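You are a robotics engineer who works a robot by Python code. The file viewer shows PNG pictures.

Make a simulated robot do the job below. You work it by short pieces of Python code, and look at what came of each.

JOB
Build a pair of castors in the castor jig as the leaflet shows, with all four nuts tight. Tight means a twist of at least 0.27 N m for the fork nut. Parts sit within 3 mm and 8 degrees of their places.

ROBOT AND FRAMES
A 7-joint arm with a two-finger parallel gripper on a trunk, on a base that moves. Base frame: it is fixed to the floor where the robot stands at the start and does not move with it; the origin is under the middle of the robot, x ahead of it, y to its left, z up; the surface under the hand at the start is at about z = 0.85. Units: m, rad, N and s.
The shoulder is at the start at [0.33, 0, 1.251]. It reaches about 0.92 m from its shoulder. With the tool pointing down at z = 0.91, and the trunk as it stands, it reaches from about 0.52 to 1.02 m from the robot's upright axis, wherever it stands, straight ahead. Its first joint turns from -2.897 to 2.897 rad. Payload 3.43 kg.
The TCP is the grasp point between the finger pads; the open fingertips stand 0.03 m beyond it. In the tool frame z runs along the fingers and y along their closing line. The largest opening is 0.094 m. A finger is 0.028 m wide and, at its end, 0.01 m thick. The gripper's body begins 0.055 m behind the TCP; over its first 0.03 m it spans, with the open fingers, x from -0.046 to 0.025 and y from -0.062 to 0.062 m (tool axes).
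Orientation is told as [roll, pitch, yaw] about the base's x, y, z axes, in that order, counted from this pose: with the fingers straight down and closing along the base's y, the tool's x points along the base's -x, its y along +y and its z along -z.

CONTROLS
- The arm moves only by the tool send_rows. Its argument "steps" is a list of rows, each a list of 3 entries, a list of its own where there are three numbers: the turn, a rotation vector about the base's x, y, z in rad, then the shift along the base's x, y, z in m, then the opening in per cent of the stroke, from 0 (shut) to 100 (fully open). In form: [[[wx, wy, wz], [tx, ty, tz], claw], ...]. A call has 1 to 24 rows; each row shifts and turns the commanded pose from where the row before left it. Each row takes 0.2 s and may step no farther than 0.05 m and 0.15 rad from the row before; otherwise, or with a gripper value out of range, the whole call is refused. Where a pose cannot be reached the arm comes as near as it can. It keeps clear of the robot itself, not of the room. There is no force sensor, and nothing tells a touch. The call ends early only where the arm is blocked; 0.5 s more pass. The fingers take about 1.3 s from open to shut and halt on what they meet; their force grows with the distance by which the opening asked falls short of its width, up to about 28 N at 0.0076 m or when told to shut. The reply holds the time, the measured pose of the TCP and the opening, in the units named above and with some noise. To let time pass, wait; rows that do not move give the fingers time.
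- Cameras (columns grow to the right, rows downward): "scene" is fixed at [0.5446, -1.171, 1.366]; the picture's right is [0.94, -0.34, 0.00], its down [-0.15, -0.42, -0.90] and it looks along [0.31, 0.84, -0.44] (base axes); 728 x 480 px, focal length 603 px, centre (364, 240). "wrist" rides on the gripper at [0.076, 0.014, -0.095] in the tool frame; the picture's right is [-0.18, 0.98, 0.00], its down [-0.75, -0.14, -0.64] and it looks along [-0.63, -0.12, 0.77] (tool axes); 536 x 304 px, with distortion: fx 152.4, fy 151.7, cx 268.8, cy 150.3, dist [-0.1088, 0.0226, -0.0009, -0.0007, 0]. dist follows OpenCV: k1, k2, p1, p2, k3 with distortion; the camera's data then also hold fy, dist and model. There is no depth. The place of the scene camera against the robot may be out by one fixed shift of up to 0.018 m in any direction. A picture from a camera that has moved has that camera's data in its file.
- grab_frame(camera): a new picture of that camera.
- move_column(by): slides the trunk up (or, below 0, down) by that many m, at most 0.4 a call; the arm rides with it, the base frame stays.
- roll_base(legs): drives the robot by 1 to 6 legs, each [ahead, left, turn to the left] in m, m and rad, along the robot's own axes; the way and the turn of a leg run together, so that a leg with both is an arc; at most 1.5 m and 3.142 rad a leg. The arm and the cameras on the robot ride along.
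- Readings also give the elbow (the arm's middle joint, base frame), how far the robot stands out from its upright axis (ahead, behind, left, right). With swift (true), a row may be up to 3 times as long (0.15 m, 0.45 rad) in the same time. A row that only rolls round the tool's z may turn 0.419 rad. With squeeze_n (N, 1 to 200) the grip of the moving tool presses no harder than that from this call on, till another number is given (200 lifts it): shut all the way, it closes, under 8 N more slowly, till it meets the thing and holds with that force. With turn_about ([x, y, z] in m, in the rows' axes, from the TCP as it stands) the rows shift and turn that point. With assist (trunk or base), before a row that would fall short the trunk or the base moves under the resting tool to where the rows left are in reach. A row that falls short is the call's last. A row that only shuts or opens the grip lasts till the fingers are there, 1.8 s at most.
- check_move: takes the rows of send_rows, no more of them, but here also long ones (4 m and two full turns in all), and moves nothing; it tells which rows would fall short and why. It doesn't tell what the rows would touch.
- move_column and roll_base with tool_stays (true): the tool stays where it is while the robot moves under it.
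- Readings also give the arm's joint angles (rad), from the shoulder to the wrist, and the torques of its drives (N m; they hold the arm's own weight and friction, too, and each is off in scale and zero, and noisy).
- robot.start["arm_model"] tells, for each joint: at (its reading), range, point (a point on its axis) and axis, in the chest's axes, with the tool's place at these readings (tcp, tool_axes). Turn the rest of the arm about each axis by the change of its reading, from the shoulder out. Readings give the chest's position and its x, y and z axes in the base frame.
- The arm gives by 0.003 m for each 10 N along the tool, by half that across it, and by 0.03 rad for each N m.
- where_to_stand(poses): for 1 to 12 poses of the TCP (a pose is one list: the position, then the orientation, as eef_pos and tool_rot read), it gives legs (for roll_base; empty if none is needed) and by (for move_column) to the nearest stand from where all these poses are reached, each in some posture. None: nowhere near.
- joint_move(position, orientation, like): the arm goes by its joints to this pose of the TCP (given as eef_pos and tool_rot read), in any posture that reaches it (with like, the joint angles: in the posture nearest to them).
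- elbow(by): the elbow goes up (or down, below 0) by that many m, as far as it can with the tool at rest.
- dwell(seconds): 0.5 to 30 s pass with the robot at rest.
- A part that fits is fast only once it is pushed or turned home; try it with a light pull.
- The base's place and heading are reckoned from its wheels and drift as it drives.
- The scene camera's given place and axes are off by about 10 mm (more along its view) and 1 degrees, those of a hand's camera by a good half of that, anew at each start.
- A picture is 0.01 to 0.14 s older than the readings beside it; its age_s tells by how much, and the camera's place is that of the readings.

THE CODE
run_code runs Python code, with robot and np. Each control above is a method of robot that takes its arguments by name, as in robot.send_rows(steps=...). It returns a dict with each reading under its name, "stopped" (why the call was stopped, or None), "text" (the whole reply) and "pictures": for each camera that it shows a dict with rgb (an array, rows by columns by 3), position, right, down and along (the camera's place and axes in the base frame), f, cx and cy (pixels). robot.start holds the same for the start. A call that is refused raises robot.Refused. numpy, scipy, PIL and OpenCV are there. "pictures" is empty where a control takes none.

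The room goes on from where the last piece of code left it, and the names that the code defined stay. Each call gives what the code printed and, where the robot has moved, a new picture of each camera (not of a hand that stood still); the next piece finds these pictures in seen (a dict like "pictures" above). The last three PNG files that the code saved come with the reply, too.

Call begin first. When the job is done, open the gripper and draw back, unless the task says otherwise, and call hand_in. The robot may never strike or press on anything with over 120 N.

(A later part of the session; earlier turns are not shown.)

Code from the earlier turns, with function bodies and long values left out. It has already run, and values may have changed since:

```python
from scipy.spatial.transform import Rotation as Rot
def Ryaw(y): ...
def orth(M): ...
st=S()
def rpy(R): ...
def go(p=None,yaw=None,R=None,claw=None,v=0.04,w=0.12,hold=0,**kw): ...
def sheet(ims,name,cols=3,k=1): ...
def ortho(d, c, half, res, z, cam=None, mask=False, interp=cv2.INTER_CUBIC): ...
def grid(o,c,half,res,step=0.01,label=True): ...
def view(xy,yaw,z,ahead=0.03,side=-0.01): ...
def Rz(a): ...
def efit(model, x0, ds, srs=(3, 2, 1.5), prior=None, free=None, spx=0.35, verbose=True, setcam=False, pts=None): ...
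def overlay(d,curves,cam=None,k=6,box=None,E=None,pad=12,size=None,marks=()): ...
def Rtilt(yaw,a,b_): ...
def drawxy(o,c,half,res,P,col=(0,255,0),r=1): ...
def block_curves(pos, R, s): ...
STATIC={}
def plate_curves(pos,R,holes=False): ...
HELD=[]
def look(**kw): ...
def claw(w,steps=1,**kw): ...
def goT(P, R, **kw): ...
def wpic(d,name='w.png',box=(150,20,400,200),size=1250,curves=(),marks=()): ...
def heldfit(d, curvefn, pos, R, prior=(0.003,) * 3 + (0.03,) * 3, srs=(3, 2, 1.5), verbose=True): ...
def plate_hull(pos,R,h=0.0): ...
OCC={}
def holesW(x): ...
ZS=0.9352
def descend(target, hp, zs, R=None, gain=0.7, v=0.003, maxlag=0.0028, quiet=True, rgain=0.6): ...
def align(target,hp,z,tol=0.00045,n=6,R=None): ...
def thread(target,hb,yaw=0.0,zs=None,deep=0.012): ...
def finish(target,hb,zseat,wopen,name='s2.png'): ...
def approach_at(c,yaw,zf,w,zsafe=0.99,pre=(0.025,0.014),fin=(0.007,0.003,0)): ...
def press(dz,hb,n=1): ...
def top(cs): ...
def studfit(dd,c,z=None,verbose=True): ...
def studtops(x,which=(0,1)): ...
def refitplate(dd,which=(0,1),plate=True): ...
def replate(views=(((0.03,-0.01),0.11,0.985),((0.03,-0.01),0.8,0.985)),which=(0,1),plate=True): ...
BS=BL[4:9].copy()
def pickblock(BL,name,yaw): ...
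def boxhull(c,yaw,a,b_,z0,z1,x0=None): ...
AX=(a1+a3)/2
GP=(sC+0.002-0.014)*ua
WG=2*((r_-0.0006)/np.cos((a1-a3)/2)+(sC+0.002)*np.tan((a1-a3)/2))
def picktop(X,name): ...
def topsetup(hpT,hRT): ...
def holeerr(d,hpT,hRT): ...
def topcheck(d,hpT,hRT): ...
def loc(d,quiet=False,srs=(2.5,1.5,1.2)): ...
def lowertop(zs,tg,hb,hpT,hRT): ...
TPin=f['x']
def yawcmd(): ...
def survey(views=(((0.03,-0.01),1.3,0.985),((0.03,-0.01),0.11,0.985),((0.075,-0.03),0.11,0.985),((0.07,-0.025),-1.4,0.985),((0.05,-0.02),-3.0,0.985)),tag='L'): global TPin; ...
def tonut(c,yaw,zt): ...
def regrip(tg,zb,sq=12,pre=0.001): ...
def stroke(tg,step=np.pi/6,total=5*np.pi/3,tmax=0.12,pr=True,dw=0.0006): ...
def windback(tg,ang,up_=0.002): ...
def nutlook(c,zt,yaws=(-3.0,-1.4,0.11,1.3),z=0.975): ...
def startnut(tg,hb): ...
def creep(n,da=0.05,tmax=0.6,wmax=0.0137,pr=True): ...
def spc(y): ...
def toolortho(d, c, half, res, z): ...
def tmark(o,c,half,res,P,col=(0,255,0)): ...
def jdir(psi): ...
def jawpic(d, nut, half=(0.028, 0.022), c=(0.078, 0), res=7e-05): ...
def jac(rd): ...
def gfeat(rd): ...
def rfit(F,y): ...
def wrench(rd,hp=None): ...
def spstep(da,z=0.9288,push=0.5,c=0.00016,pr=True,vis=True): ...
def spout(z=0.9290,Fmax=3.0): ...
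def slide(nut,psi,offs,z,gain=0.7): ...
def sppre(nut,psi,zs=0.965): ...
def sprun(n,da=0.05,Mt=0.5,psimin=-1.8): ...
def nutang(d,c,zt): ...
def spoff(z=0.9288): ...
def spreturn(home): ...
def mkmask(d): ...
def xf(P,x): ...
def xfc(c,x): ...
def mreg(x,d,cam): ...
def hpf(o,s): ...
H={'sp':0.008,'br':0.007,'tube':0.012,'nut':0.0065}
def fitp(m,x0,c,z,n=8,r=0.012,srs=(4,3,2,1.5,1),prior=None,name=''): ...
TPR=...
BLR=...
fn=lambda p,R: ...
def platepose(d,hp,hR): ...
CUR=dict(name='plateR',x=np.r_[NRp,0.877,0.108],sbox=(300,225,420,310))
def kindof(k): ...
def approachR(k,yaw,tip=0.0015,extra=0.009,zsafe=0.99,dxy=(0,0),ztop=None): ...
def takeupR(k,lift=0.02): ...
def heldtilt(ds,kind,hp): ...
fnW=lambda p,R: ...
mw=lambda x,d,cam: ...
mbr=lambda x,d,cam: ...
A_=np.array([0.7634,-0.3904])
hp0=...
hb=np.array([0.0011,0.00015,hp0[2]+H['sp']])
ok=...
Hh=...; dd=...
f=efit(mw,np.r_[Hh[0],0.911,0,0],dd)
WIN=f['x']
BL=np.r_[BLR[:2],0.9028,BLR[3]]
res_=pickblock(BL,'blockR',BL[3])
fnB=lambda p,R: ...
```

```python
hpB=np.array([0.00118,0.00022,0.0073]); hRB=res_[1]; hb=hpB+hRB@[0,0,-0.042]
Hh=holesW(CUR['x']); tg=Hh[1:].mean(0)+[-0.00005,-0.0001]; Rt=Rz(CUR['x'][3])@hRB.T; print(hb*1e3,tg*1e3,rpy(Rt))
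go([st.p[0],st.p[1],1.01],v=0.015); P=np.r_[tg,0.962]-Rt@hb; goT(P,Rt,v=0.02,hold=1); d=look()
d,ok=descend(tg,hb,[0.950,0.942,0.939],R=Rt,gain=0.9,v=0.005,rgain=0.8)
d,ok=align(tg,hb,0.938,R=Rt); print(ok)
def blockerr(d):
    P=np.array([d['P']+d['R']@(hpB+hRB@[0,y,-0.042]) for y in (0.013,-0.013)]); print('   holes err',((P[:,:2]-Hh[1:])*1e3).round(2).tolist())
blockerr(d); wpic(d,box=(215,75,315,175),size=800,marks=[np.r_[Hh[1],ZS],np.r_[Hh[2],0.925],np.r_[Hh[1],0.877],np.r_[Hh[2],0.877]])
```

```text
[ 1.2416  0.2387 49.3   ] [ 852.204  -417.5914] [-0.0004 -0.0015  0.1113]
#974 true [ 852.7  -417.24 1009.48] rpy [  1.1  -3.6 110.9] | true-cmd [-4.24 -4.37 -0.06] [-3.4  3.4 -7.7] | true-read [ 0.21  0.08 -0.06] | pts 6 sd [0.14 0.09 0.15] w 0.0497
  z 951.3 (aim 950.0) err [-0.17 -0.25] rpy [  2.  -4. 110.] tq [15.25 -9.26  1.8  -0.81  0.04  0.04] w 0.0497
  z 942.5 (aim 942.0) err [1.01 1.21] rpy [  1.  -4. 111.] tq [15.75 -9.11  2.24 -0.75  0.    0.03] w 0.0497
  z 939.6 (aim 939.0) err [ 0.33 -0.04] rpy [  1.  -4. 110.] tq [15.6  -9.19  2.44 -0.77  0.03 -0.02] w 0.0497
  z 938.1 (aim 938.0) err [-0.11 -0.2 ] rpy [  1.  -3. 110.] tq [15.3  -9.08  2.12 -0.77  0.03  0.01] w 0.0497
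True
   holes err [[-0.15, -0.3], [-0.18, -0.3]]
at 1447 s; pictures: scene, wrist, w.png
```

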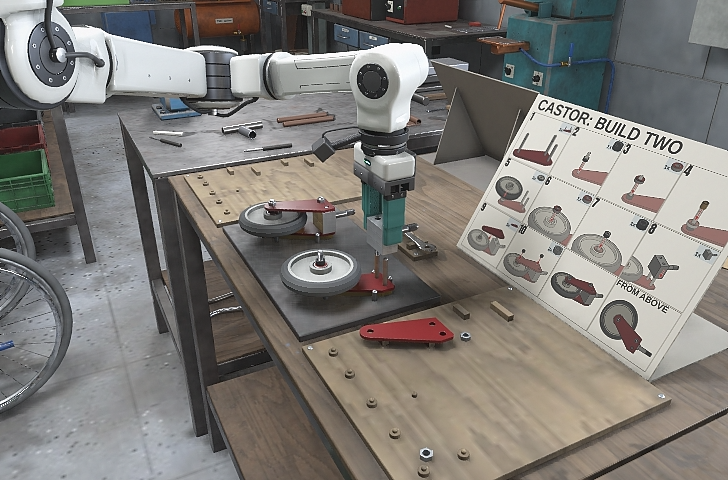

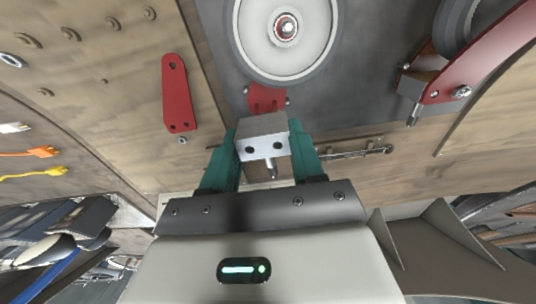

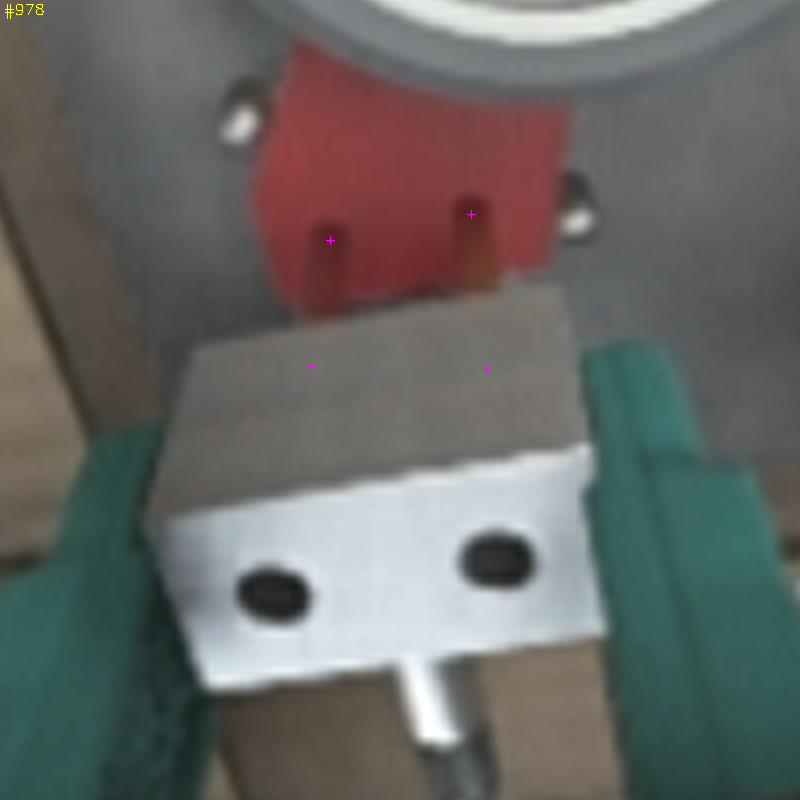

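```python
def lowerblock(zs,v=0.0015):
    for z in zs:
        d,ok=descend(tg,hb,[z],gain=0.5,v=v,maxlag=0.0025)
        a,b_,_,_=heldfit(d,fnB,hpB,hRB,prior=(0.001,0.0005,0.001,0.002,0.02,0.01),srs=(2,1.5,1),verbose=False); F,M=wrench(st.last,hb)
        print('      grip shift',((a-hpB)*1e3).round(2),'turn',(Rot.from_matrix(b_@hRB.T).as_rotvec()*1e3).round(0),'F',F.round(1))
        if not ok or np.linalg.norm(F)>5 or np.linalg.norm(a-hpB)>0.0015: print('STOP'); return d,False
    return d,True
d,ok=lowerblock([0.9355,0.933,0.930,0.927,0.9245,0.922,0.918])
if ok: d,ok=lowerblock([0.911,0.903,0.895,0.887,0.881,0.878],v=0.003)
print(ok); wpic(d,box=(215,75,315,175),size=800,marks=[np.r_[Hh[1],ZS],np.r_[Hh[2],0.925]])
```

```text
z 934.8 (aim 935.5) err [-0.82 -0.9 ] rpy [  2.  -3. 111.] tq [15.78 -8.95  2.06 -0.85  0.    0.01] w 0.0497
      grip shift [-0.16 -0.25  0.06] turn [-0.  2. -5.] F [-0.4 -0.3]
  z 932.5 (aim 933.0) err [-0.41  0.63] rpy [  1.  -4. 110.] tq [15.9  -9.36  2.08 -0.87 -0.1   0.05] w 0.0497
      grip shift [-0.16 -0.24  0.07] turn [-0.  1. -5.] F [-0.7  0. ]
  z 930.2 (aim 930.0) err [ 0.24 -0.18] rpy [  4.  -2. 112.] tq [15.31 -9.42  2.41 -0.57  0.39  0.03] w 0.0497
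      grip shift [-0.17 -0.25  0.07] turn [-0.  1. -5.] F [ 1.4 -0.7]
  z 926.4 (aim 927.0) err [0.23 0.19] rpy [  2.  -3. 111.] tq [15.69 -9.79  1.77 -0.57  0.07  0.07] w 0.0497
      grip shift [-0.2  -0.26  0.12] turn [-0. -0. -5.] F [0.6 0.3]
  z 924.3 (aim 924.5) err [0.14 0.39] rpy [  3.  -3. 112.] tq [15.76 -9.34  2.38 -0.54  0.3   0.07] w 0.0497
      grip shift [-0.17 -0.25  0.09] turn [-0.  1. -5.] F [ 1.3 -0.3]
  z 923.1 (aim 922.0) err [0.18 0.39] rpy [  2.  -3. 111.] tq [15.32 -9.04  2.24 -0.53  0.23  0.05] w 0.0497
      grip shift [-0.18 -0.26  0.12] turn [-0. -0. -4.] F [ 1.1 -0.1]
  z 917.9 (aim 918.0) err [-0.38 -1.15] rpy [  2.  -5. 111.] tq [15.25 -9.07  2.27 -0.76  0.15  0.04] w 0.0497
      grip shift [-0.17 -0.25  0.11] turn [-0.  0. -4.] F [ 0.3 -0.5]
  z 911.8 (aim 911.0) err [-0.   -0.19] rpy [ -0.  -2. 111.] tq [15.56 -9.11  1.64 -0.39  0.13  0.02] w 0.0497
      grip shift [-0.19 -0.25  0.15] turn [ 0.  1. -5.] F [1.3 0.6]
  z 902.5 (aim 903.0) err [-0.06  0.13] rpy [  1.  -3. 111.] tq [15.79 -9.16  2.65 -0.57  0.02 -0.03] w 0.0497
      grip shift [-0.15 -0.27  0.15] turn [ 0.  1. -5.] F [0.5 0.4]
  z 895.7 (aim 895.0) err [0.   0.16] rpy [  2.  -3. 111.] tq [15.1  -8.89  2.34 -0.58  0.21  0.02] w 0.0497
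      grip shift [-0.14 -0.29  0.15] turn [ 0. -1. -6.] F [ 0.9 -0.2]
  z 886.2 (aim 887.0) err [-0.    0.27] rpy [  2.  -3. 111.] tq [15.15 -8.97  2.73 -0.46  0.21 -0.03] w 0.0497
      grip shift [-0.02 -0.13  0.05] turn [ 0.  1. -6.] F [1.3 0.2]
  z 880.9 (aim 881.0) err [ 0.11 -0.05] rpy [  1.  -2. 111.] tq [15.39 -9.34  2.18 -0.28  0.46 -0.03] w 0.0497
      grip shift [-0.07  0.13  0.04] turn [-0. -3. -2.] F [ 2.5 -0.1]
  z 878.8 (aim 878.0) err [-0.15 -0.22] rpy [  1.  -2. 111.] tq [14.92 -8.37  2.14 -0.29  0.26 -0.03] w 0.0497
      grip shift [-0.11 -0.14  0.12] turn [-0. -0. -4.] F [1.9 0.5]
True
at 1458 s; pictures: scene, wrist, w.png
```

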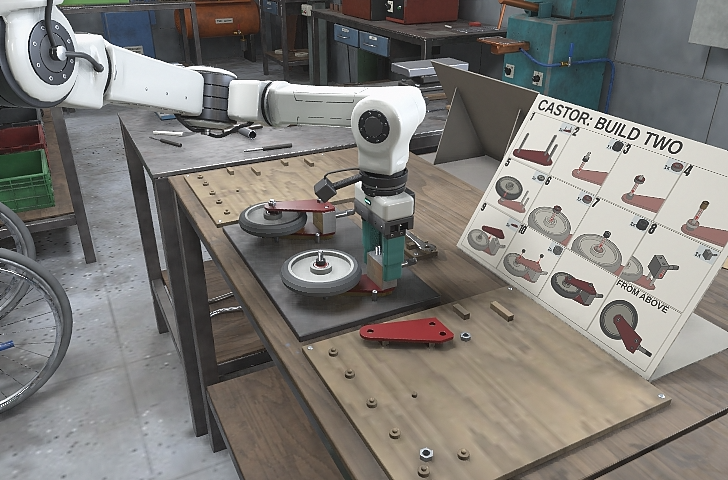

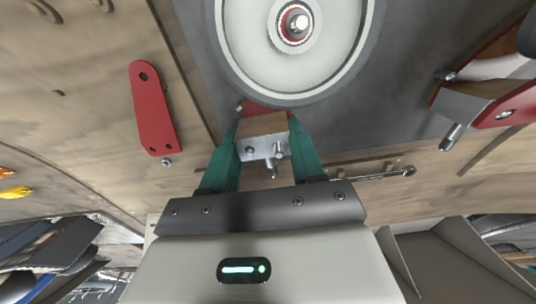

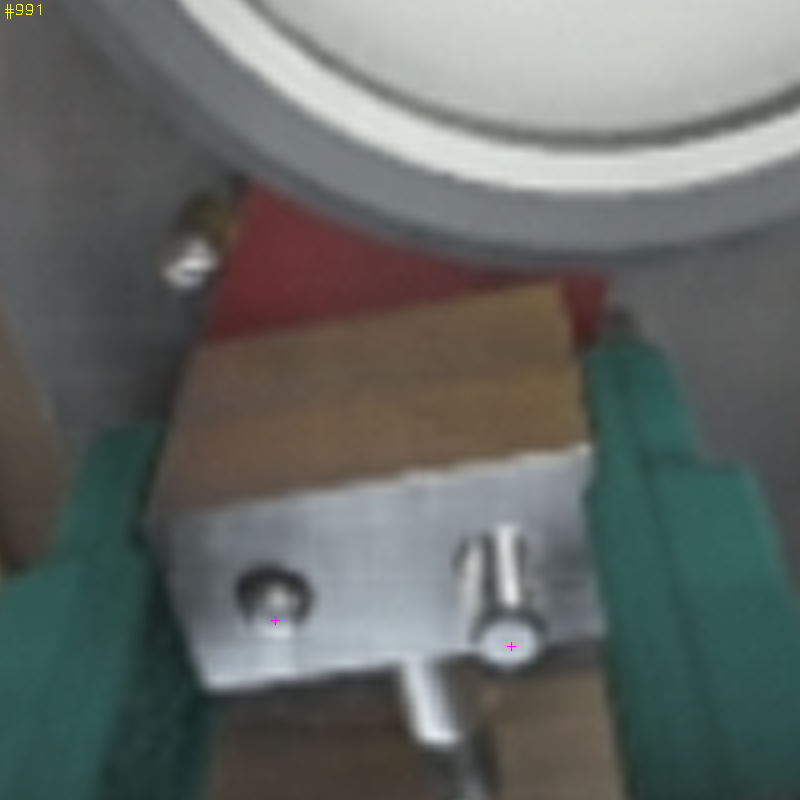

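```python
go(st.p+[-0.0003,0,0]); d=press(0.001,hb,3)
go(st.p+[0,0,0.001],hold=1); claw(0.054,2); claw(0.062,1); HELD[:]=[]
go([st.p[0],st.p[1],0.985],v=0.012,hold=1)
yb=CUR['x'][3]
OCC['blockR']=boxhull(tg,yb,0.0135,0.0255,0.877,0.919); OCC['stemR']=boxhull(tg,yb,0.062,0.006,0.892,0.904,x0=0.013)
STATIC.pop('wheelinR'); STATIC.pop('plateR')
Hh,dd=replate(views=(((0.09,-0.03),0.11,0.985),((0.05,-0.01),0.11,0.985),((0.06,-0.02),1.3,0.985),((0.06,-0.03),-1.4,0.985),((0.06,-0.02),-3.0,0.985)),plate=False); studfit(dd,Hh[0]); studfit(dd,Hh[1])
f=efit(mw,np.r_[Hh[0],0.911,0,0],dd); WIN=f['x']; STATIC['wheelinR']=mw(WIN,None,None)
mbk=lambda x,d,cam:top(block_curves(x[:3],Rz(x[3]),BS)[:1]); f=efit(mbk,np.r_[tg,0.919,yb],dd); BIN=f['x']; STATIC['blockinR']=mbk(BIN,None,None)
sheet([overlay(d,mbk(BIN,d,None)+mw(WIN,d,None)+studtops(CUR['x']),size=520,pad=10) for d in dd],'a.png',cols=3)
```

```text
press: z 878.78 true-cmd 3.38 tq [15.04 -8.29  1.66 -0.08  0.65  0.03]
  press: z 877.84 true-cmd 3.45 tq [14.02 -7.25  1.43 -0.01  0.3  -0.02]
  press: z 877.93 true-cmd 4.53 tq [14.14 -7.19  1.67 -0.01  0.43  0.01]
plate moved [[0.29, -0.37], [0.22, -0.81], [0.08, -0.83]] studs [[763.88, -390.79], [850.99, -405.39], [853.82, -431.24]]
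   stud in #995 [0. 0.] n 0
   stud in #996 [0.08 0.39] n 20
   stud in #997 [-0.43 -0.  ] n 20
   stud in #998 [ 0.32 -0.23] n 17
   stud in #999 [ 0.66 -0.04] n 20
   stud in #995 [0.25 0.39] n 19
   stud in #996 [-0.96  0.43] n 18
   stud in #997 [-0.81 -0.33] n 19
   stud in #998 [-0.35  0.28] n 19
   stud in #999 [0.16 0.17] n 20
n 282 med|r| 0.16 x [ 763.82 -390.71  911.12   10.37    2.54] sd [0.05 0.05 0.1  3.39 2.83]
n 292 med|r| 0.19 x [ 852.64 -418.69  919.23  117.73] sd [0.04 0.05 0.11 2.49]
at 1478 s; pictures: scene, wrist, a.png
```

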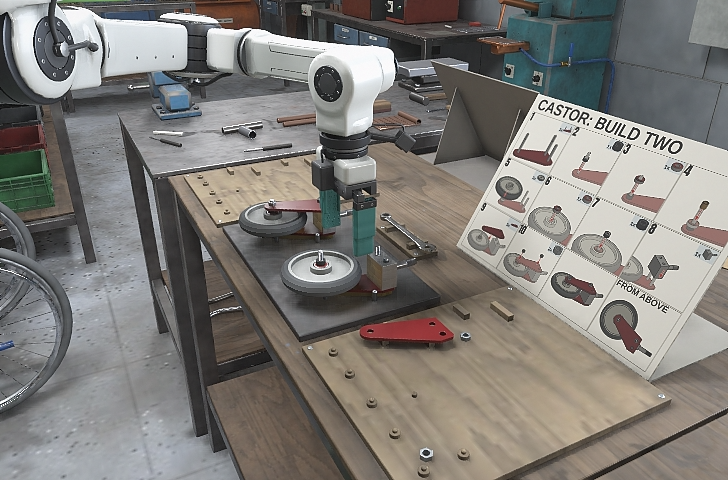

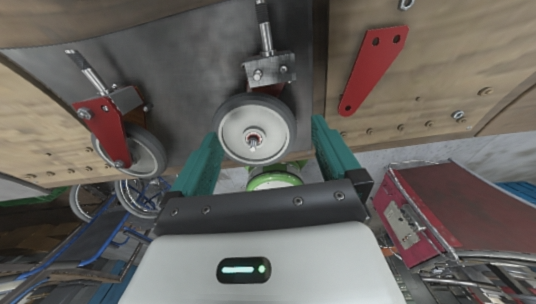

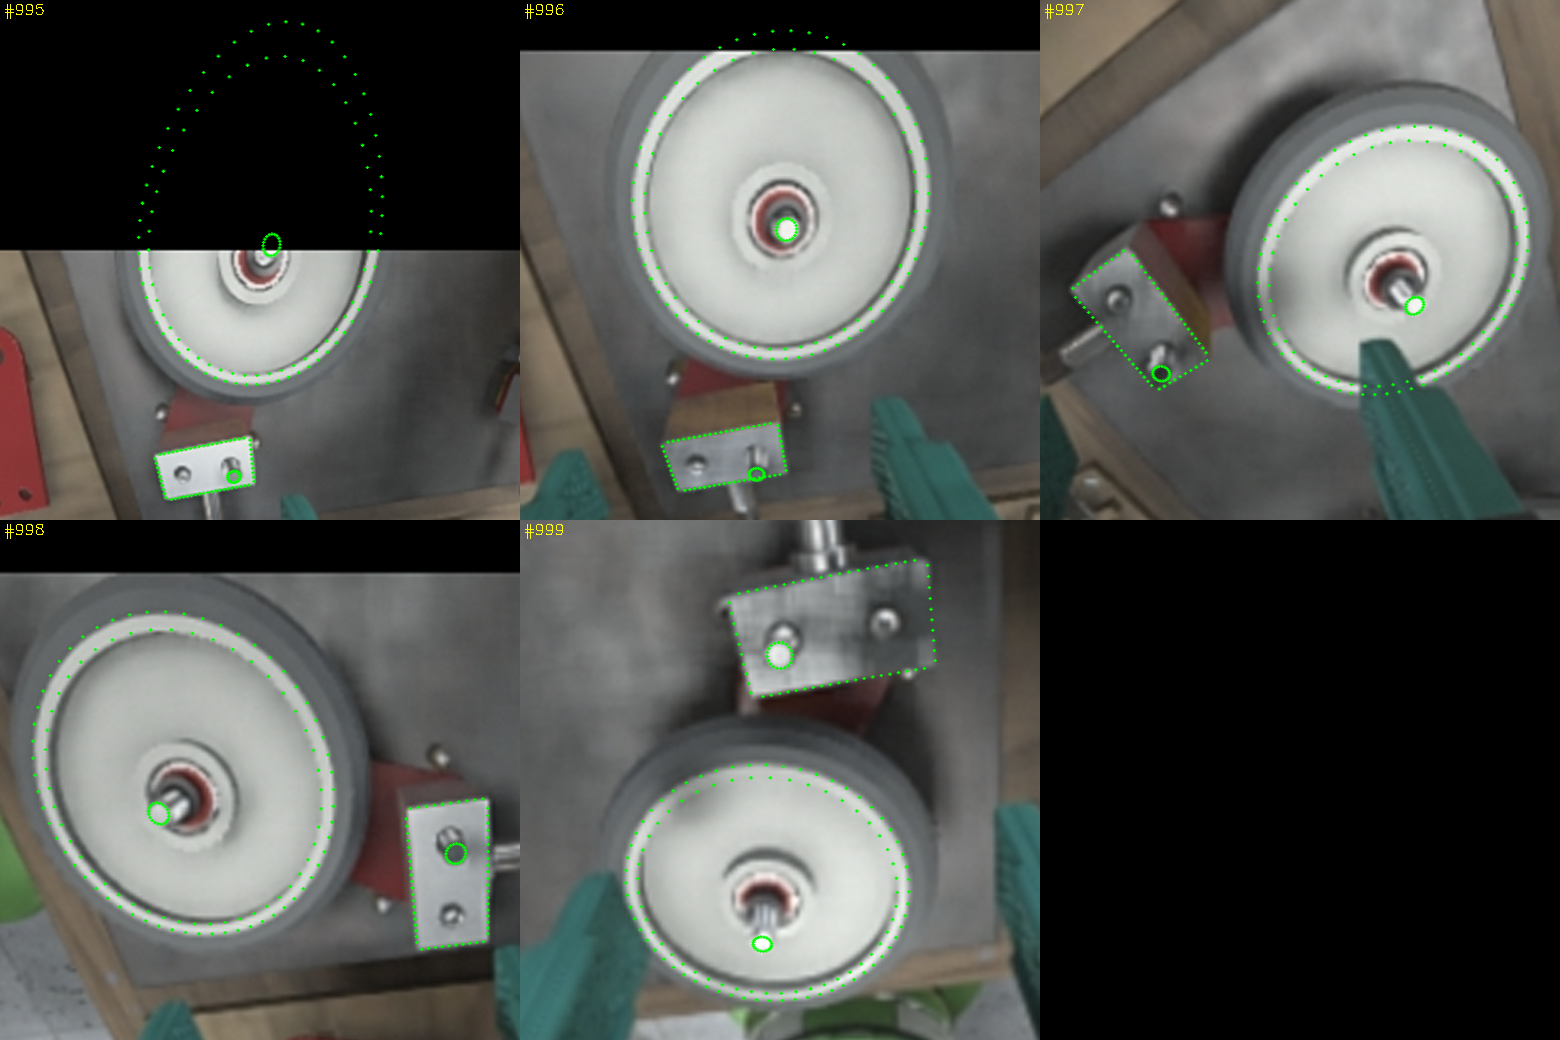

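```python
dd=[]
go([0.83,-0.5,0.975],yaw=-3.0)
for o,y in (((0.04,-0.02),-3.0),((0.04,-0.02),-1.45),((0.04,-0.07),-1.45),((0.04,-0.02),0.1),((0.04,0.03),1.3),((0.04,-0.02),1.3)):
    dd.append(loc(view(TPR[:2]+o,y,0.97,ahead=0.02),quiet=True))
ddT=dd
f=efit(lambda x,d,cam:plate_curves(x[:3],Rtilt(*x[3:6]),True),TPR,dd,free=(0.0003,0.0001)); TPR2=f['x']
gp=TPR2[:2]+Rz(TPR2[3])[:2,:2]@GP; yg=TPR2[3]+AX
fp=np.array([[x,s*(WG/2+t)] for x in np.linspace(-0.014,0.014,6) for s in (1,-1) for t in (0,0.005,0.015)])@Rz(yg)[:2,:2].T+gp
c=(0.83,-0.55); hf=(0.07,0.06); res=0.00025
sheet([drawxy(grid(ortho(d,c,hf,res,0.8705),c,hf,res),c,hf,res,fp) for d in dd],'a.png',cols=3)
```

```text
n 798 med|r| 0.13 x [ 788.74 -533.03  875.19  106.71   15.96   -2.9 ] sd [0.06 0.06 0.18 0.62 4.55 3.04]
at 1490 s; pictures: scene, wrist, a.png
```

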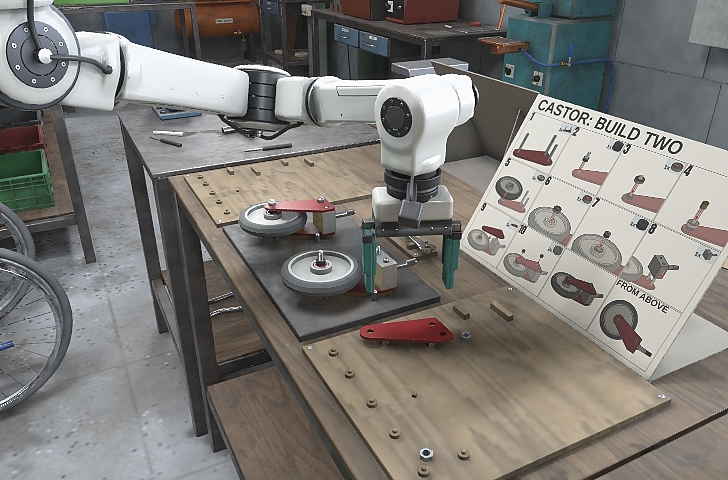

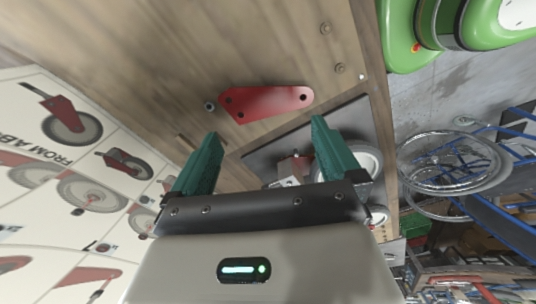

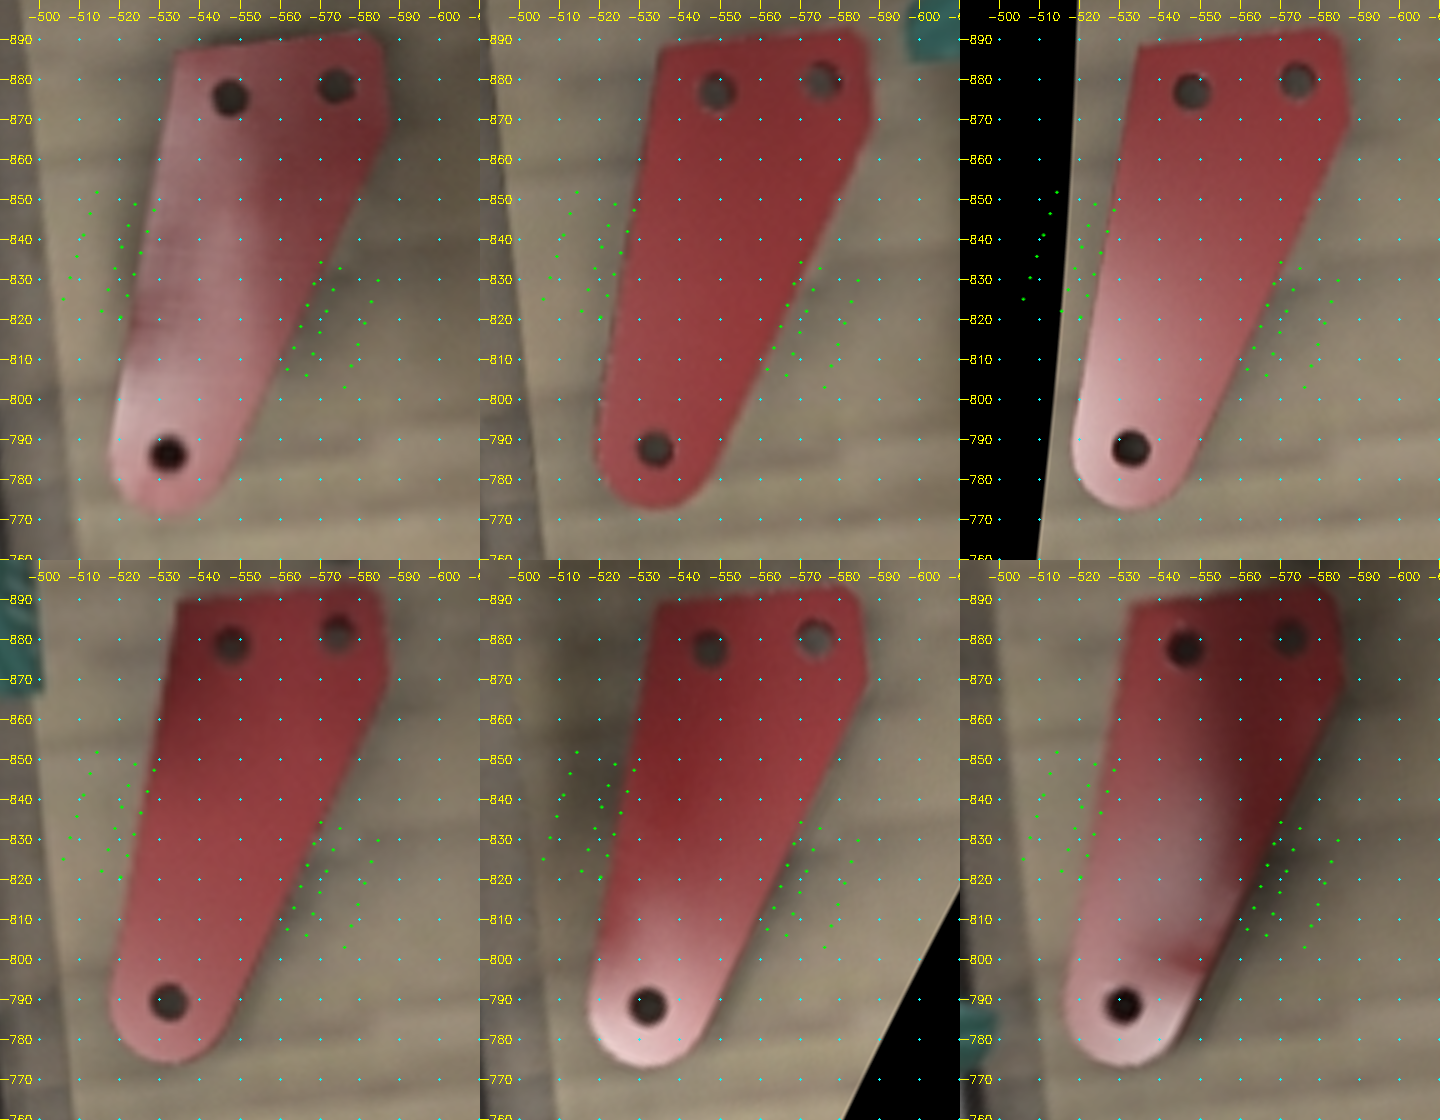

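```python
X=np.r_[TPR2[:2],0.8755,TPR2[3]]
d,ok=approach_at(gp,yg,0.8695+0.03,WG+0.012)
if ok: d,ok=align(gp,np.zeros(3),0.8995,tol=0.0005,R=Ryaw(yg))
print(ok)
if ok: res_=picktop(X,'topR')
```

```text
z 925.9 (aim 924.5) err [-0.25 -1.4 ] rpy [  -5.    2. -300.] tq [14.49 -8.46  2.05 -0.68  0.06  0.04] w 0.0557
  z 912.7 (aim 913.5) err [ 0.8  -0.19] rpy [   1.    4. -305.] tq [14.91 -8.34  2.58 -0.66  0.06  0.  ] w 0.0557
  z 907.7 (aim 906.5) err [1.1  1.02] rpy [   1.    2. -305.] tq [14.91 -8.5   3.03 -0.68  0.03 -0.02] w 0.0557
  z 900.7 (aim 902.5) err [0.32 1.46] rpy [   1.    3. -305.] tq [15.33 -8.84  3.22 -0.8  -0.13 -0.02] w 0.0557
  z 899.4 (aim 899.5) err [-0.29  0.1 ] rpy [   1.    2. -305.] tq [14.59 -8.33  2.59 -0.66 -0.03 -0.03] w 0.0557
True
#1012 true [ 827.73 -545.11  898.86] rpy [   0.6    3.  -305.2] | true-cmd [-1.16 -4.35 -0.54] [-3.9  4.4 -9.7] | true-read [ 0.04  0.23 -0.12] | pts 13 sd [0.06 0.07 0.05] w 0.0434
width 0.0434 expected [40.7485 -0.2087 23.4825] [ -1.1785  -2.8305 411.892 ]
n 96 med|r| 0.20 x [-0.3   0.36  0.07  0.07  0.25  6.22] sd [0.1  0.08 0.17 1.98 1.59 2.42]
gripped [40.4464  0.1551 23.549 ] [ -1.2063  -2.5628 405.6684]
n 96 med|r| 0.20 x [ 0.06  0.02  0.55 -0.57 -2.95  0.19] sd [0.17 0.11 0.58 8.81 5.43 2.66]
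lifted [40.5045  0.1749 24.1   ] [ -1.2446  -5.589  405.473 ] [ 0.67 15.06 -8.72  2.7  -0.74  0.    0.01] 0.0434
at 1503 s; pictures: scene, wrist, s1.png
```

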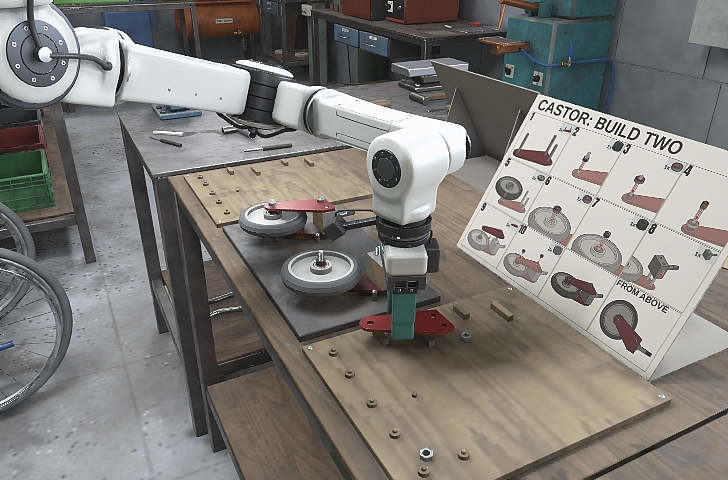

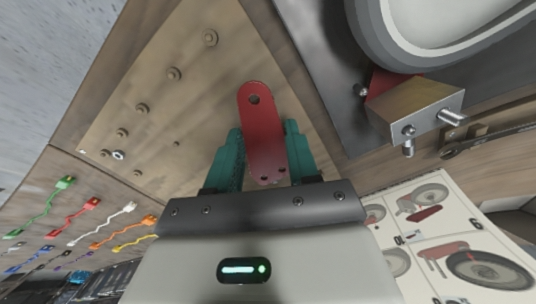

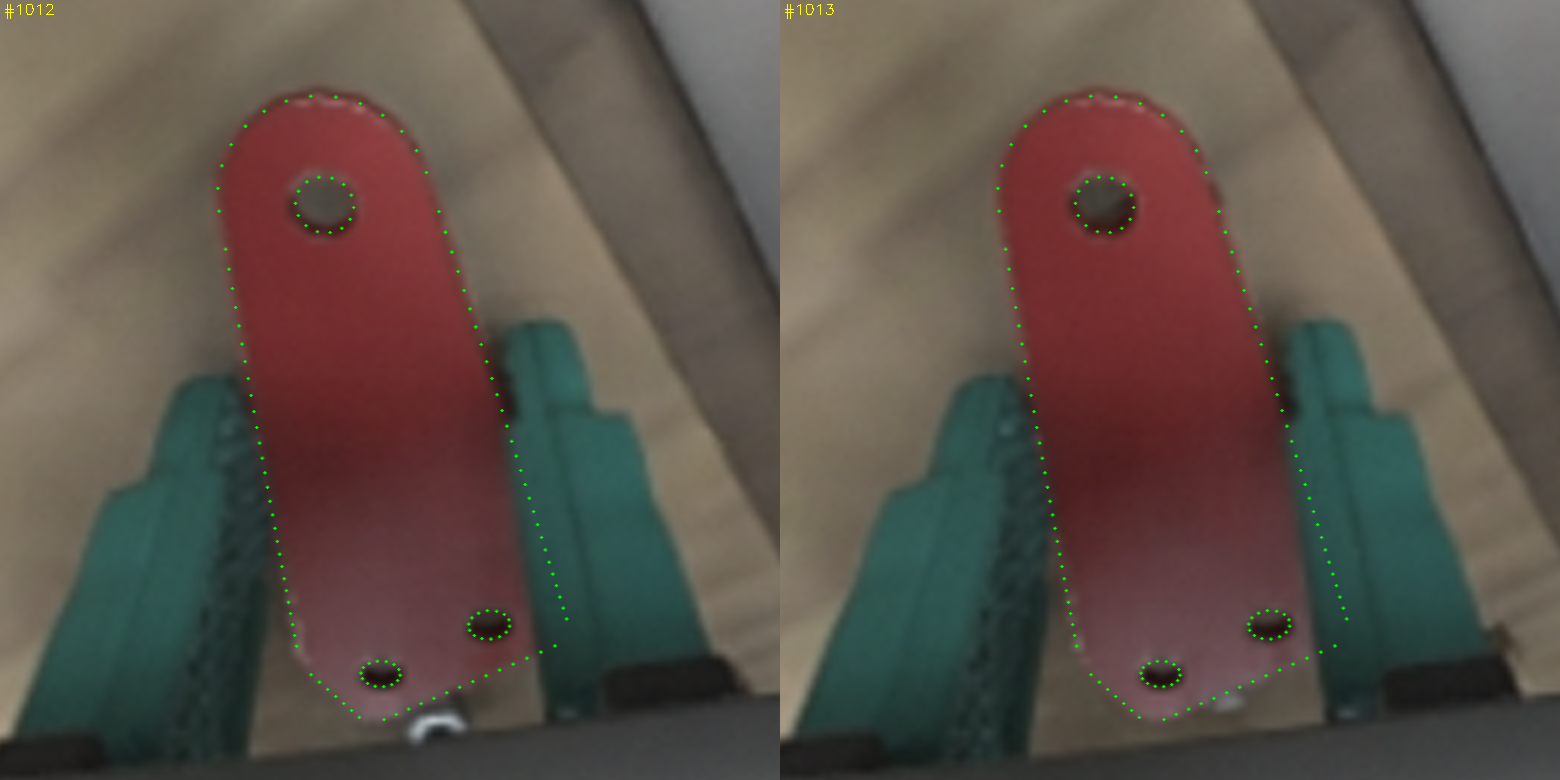

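```python
hpT=(res_[0]+res_[2])/2; hRT=orth(res_[1]+res_[3])
Rt,hb,tg=topsetup(hpT,hRT); print(rpy(Rt),tg*1e3)
go([st.p[0],st.p[1],0.995],v=0.012); P=np.r_[tg,0.962]-Rt@hb; goT(P,Rt,v=0.015,w=0.08,hold=1); d=look(); topcheck(d,hpT,hRT)
d,ok=descend(tg,hb,[0.950,0.942,0.939],R=Rt,gain=0.9,v=0.005,rgain=0.8)
d,ok=align(tg,hb,0.938,R=Rt,tol=0.0004); print(ok); holeerr(d,hpT,hRT); topcheck(d,hpT,hRT)
Hh=holesW(CUR['x'])
wpic(d,box=(200,65,330,195),size=900,marks=[np.r_[Hh[0],ZS],np.r_[Hh[1],ZS],np.r_[Hh[2],0.925]])
```

```text
[ 0.0004  0.0042 -0.2964] [ 807.4338 -398.0907]
#1014 true [ 801.53 -403.41  990.14] rpy [  -2.1    3.4 -296.5] | true-cmd [-2.57 -5.2   1.18] [-6.8  4.3 -9.9] | true-read [-0.71 -0.38  0.36] | pts 4 sd [0.12 0.1  0.17] w 0.0434
   in grip: shift [-0.27 -0.16  0.37] turn [-0.   1.6 -2.9]
  z 950.6 (aim 950.0) err [-0.09  1.43] rpy [  -1.    1. -297.] tq [14.21 -8.41  2.   -0.7  -0.03 -0.03] w 0.0434
  z 940.9 (aim 942.0) err [0.73 0.38] rpy [  -0.    3. -296.] tq [14.13 -8.57  2.08 -0.72  0.05  0.01] w 0.0434
  z 939.4 (aim 939.0) err [0.57 0.61] rpy [  -1.    2. -297.] tq [14.09 -8.45  1.67 -0.69  0.03  0.04] w 0.0434
  z 938.2 (aim 938.0) err [-0.48  0.16] rpy [  -0.    3. -297.] tq [14.   -8.34  1.73 -0.73  0.04  0.04] w 0.0434
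  z 937.5 (aim 938.0) err [-0.01 -0.4 ] rpy [  -1.    3. -296.] tq [14.2  -8.38  1.73 -0.7  -0.06 -0.01] w 0.0434
  z 937.7 (aim 938.0) err [-0.37 -0.66] rpy [  -0.    3. -296.] tq [14.64 -8.63  1.86 -0.79 -0.06  0.04] w 0.0434
  z 938.1 (aim 938.0) err [0.11 0.43] rpy [  -0.    2. -296.] tq [14.62 -8.68  1.98 -0.74 -0.02 -0.01] w 0.0434
  z 937.9 (aim 938.0) err [0.14 0.08] rpy [  -0.    3. -297.] tq [14.15 -8.46  2.17 -0.71 -0.04 -0.02] w 0.0434
True
   holes err [[0.14, 0.09], [0.14, 0.06], [0.13, 0.06]] z [937.8 937.9 938. ]
   in grip: shift [-0.36 -0.17  0.59] turn [ 1.2  0.5 -3.4]
at 1512 s; pictures: scene, wrist, w.png
```

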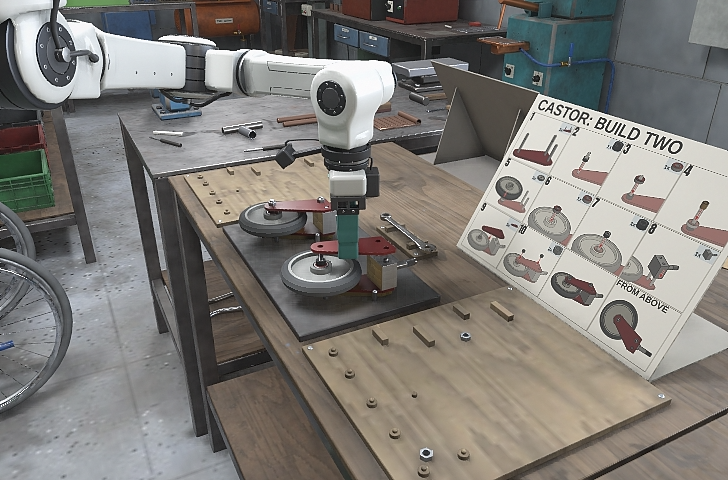

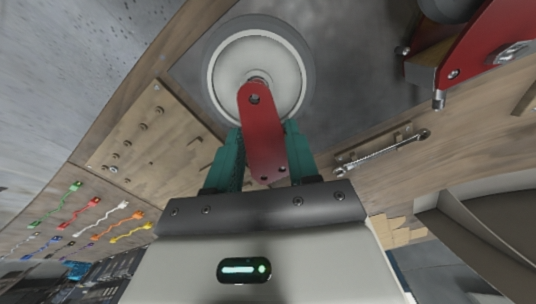

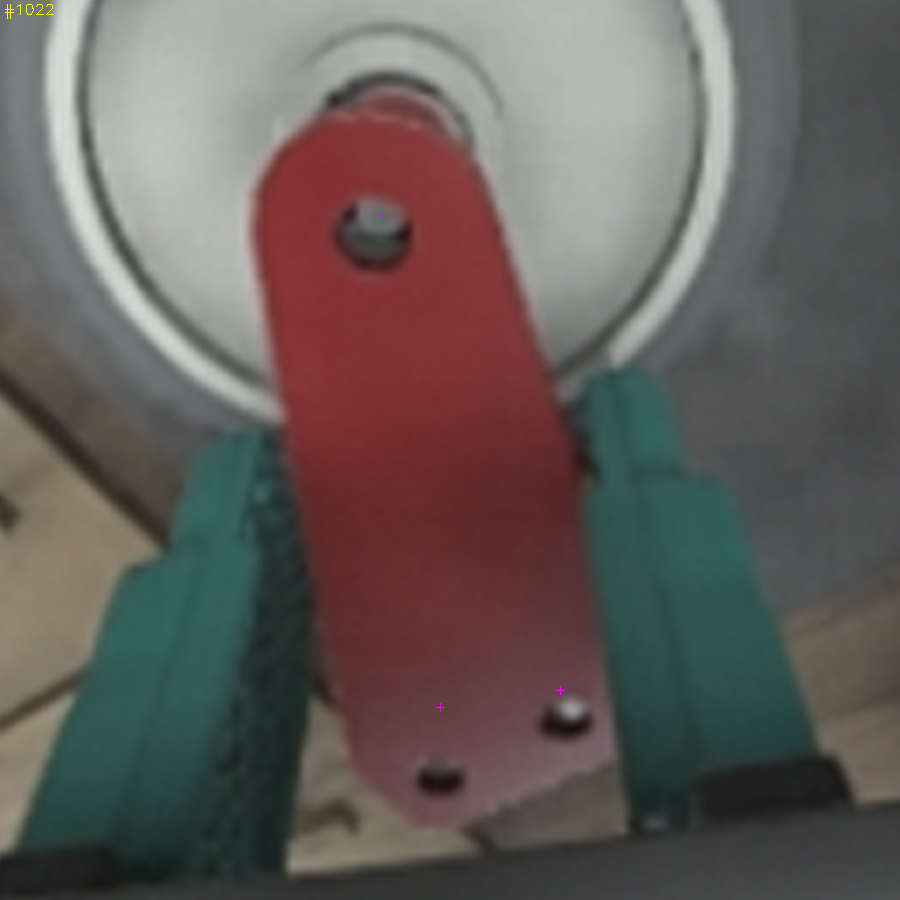

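```python
hpT=hpT+[-0.00017,-0.00008,0.0002]; hRT=Rot.from_rotvec([0,0,-0.0016]).as_matrix()@hRT
Rt,hb,tg=topsetup(hpT,hRT)
d,ok=lowertop([0.936,0.934,0.932,0.9295,0.927,0.925,0.923,0.921,0.9195],tg,hb,hpT,hRT); print(ok)
wpic(d,box=(200,65,330,195),size=900,marks=[np.r_[Hh[0],ZS],np.r_[Hh[1],ZS],np.r_[Hh[2],0.925]])
```

```text
z 936.5 (aim 936.0) err [ 0.23 -0.74] rpy [  -1.    3. -296.] tq [14.05 -8.53  2.3  -0.7  -0.03 -0.02] w 0.0434
   in grip: shift [-0.2  -0.06  0.22] turn [ 2.9  1.  -1.1]
  z 933.7 (aim 934.0) err [-0.31  0.7 ] rpy [  -1.    1. -296.] tq [14.09 -8.39  1.82 -0.72  0.02  0.04] w 0.0434
   in grip: shift [-0.14 -0.07  0.32] turn [ 3.4 -3.2 -2.8]
  z 932.6 (aim 932.0) err [-0.07  0.21] rpy [  -0.    2. -296.] tq [14.06 -8.48  2.04 -0.71 -0.02 -0.01] w 0.0434
   in grip: shift [-0.15 -0.05  0.31] turn [ 2.8  1.5 -0.5]
  z 930.3 (aim 929.5) err [0.35 0.13] rpy [  -0.    3. -296.] tq [13.99 -8.36  1.84 -0.71  0.05  0.04] w 0.0434
   in grip: shift [-0.18 -0.08  0.29] turn [-3.   0.7  0. ]
  z 926.2 (aim 927.0) err [ 0.08 -0.37] rpy [  -0.    3. -297.] tq [14.18 -8.46  1.98 -0.76  0.12  0.02] w 0.0434
   in grip: shift [-0.09  0.03 -0.14] turn [2.5 9.1 1.9]
  z 923.5 (aim 925.0) err [ 0.72 -0.32] rpy [  -1.    3. -297.] tq [14.72 -8.87  2.36 -0.85 -0.07  0.03] w 0.0434
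   in grip: shift [-0.17 -0.01  0.23] turn [2.4 7.1 1.9]
  z 924.3 (aim 923.0) err [0.04 0.21] rpy [   0.    2. -295.] tq [14.55 -8.55  2.16 -0.79 -0.07  0.04] w 0.0434
   in grip: shift [-0.21 -0.03  0.49] turn [2.5 1.3 1.3]
  z 920.7 (aim 921.0) err [-0.48  0.75] rpy [  -1.    2. -296.] tq [14.4  -8.46  2.47 -0.75 -0.05  0.  ] w 0.0434
   in grip: shift [-0.19 -0.07  0.61] turn [ 2.  -7.2 -2.9]
  z 919.8 (aim 919.5) err [-0.12  0.36] rpy [  -1.    1. -296.] tq [14.36 -8.28  2.42 -0.69  0.18  0.03] w 0.0434
   in grip: shift [-0.16 -0.07  0.8 ] turn [ 5.  -7.1 -0.3]
True
at 1519 s; pictures: scene, wrist, w.png
```

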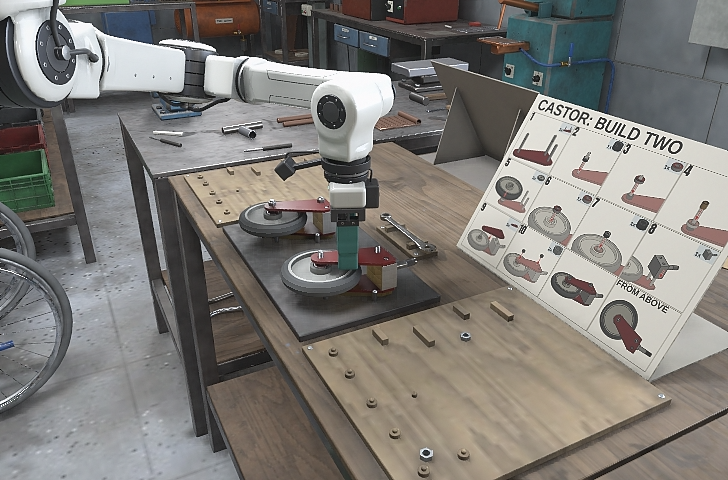

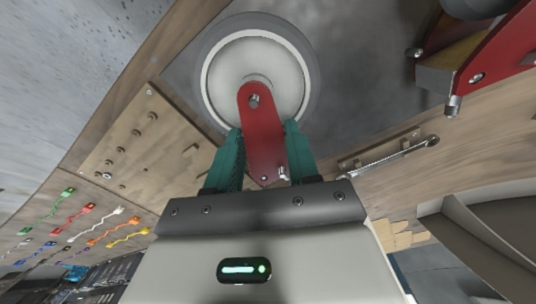

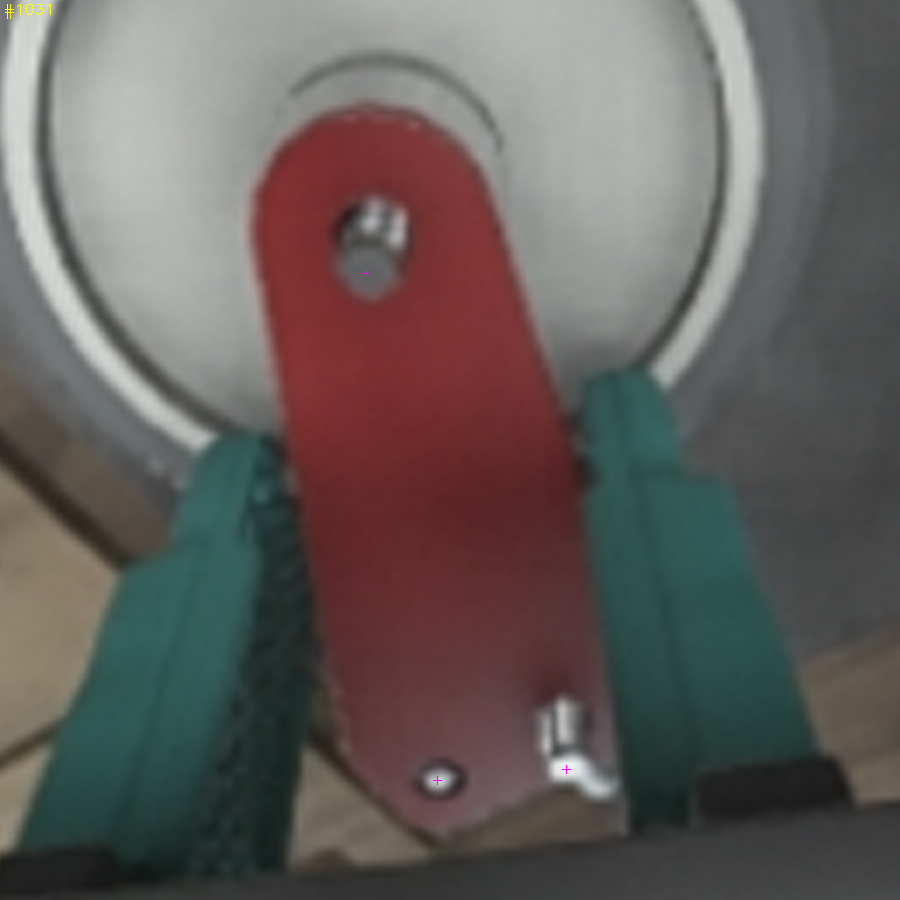

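```python
d=press(0.001,hb,2); topcheck(d,hpT,hRT)
go(st.p+[0,0,0.001],hold=1); claw(WG+0.004,2); claw(WG+0.012,1); HELD[:]=[]
TPinL=TPin.copy(); TPin=np.r_[CUR['x'][:2],0.9243,CUR['x'][3],0,0]
OCC['topR']=plate_hull(TPin[:3],Rz(TPin[3]))
STATIC.pop('wheelinR'); STATIC.pop('blockinR')
dd=survey(tag='R')
Hh=refitplate(dd,plate=False); studfit(dd,Hh[0]); studfit(dd,Hh[1])
```

```text
press: z 919.38 true-cmd 1.66 tq [13.58 -8.24  1.64 -0.64  0.16  0.07]
  press: z 919.45 true-cmd 2.73 tq [13.61 -7.44  1.68 -0.45  0.05 -0.01]
   in grip: shift [-0.2  -0.12  1.09] turn [ 3.5 -9.9 -0.6]
n 449 med|r| 0.12 x [ 763.77 -391.31  923.48  114.3    -5.5   -10.49] sd [0.09 0.08 0.18 0.79 4.31 2.71]
n 208 med|r| 0.11 x [ 763.57 -390.67  911.07   -4.04    2.01] sd [0.06 0.06 0.11 3.66 3.65]
plate moved [[-0.09, 0.24], [-0.13, -0.03], [-0.21, -0.04]] studs [[763.79, -390.55], [850.85, -405.42], [853.61, -431.27]]
   stud in #1034 [-0.72 -0.77] n 18
   stud in #1035 [-0.33  0.07] n 20
   stud in #1036 [0.24 0.1 ] n 20
   stud in #1037 [-0.03 -0.17] n 20
   stud in #1038 [-0.06  0.11] n 19
   stud in #1034 [-1.41  0.02] n 18
   stud in #1035 [0.08 0.02] n 20
   stud in #1036 [ 0.47 -0.  ] n 19
   stud in #1037 [ 0.61 -0.19] n 19
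   stud in #1038 [-0.14  0.23] n 20
at 1539 s; pictures: scene, wrist, s1.png
```

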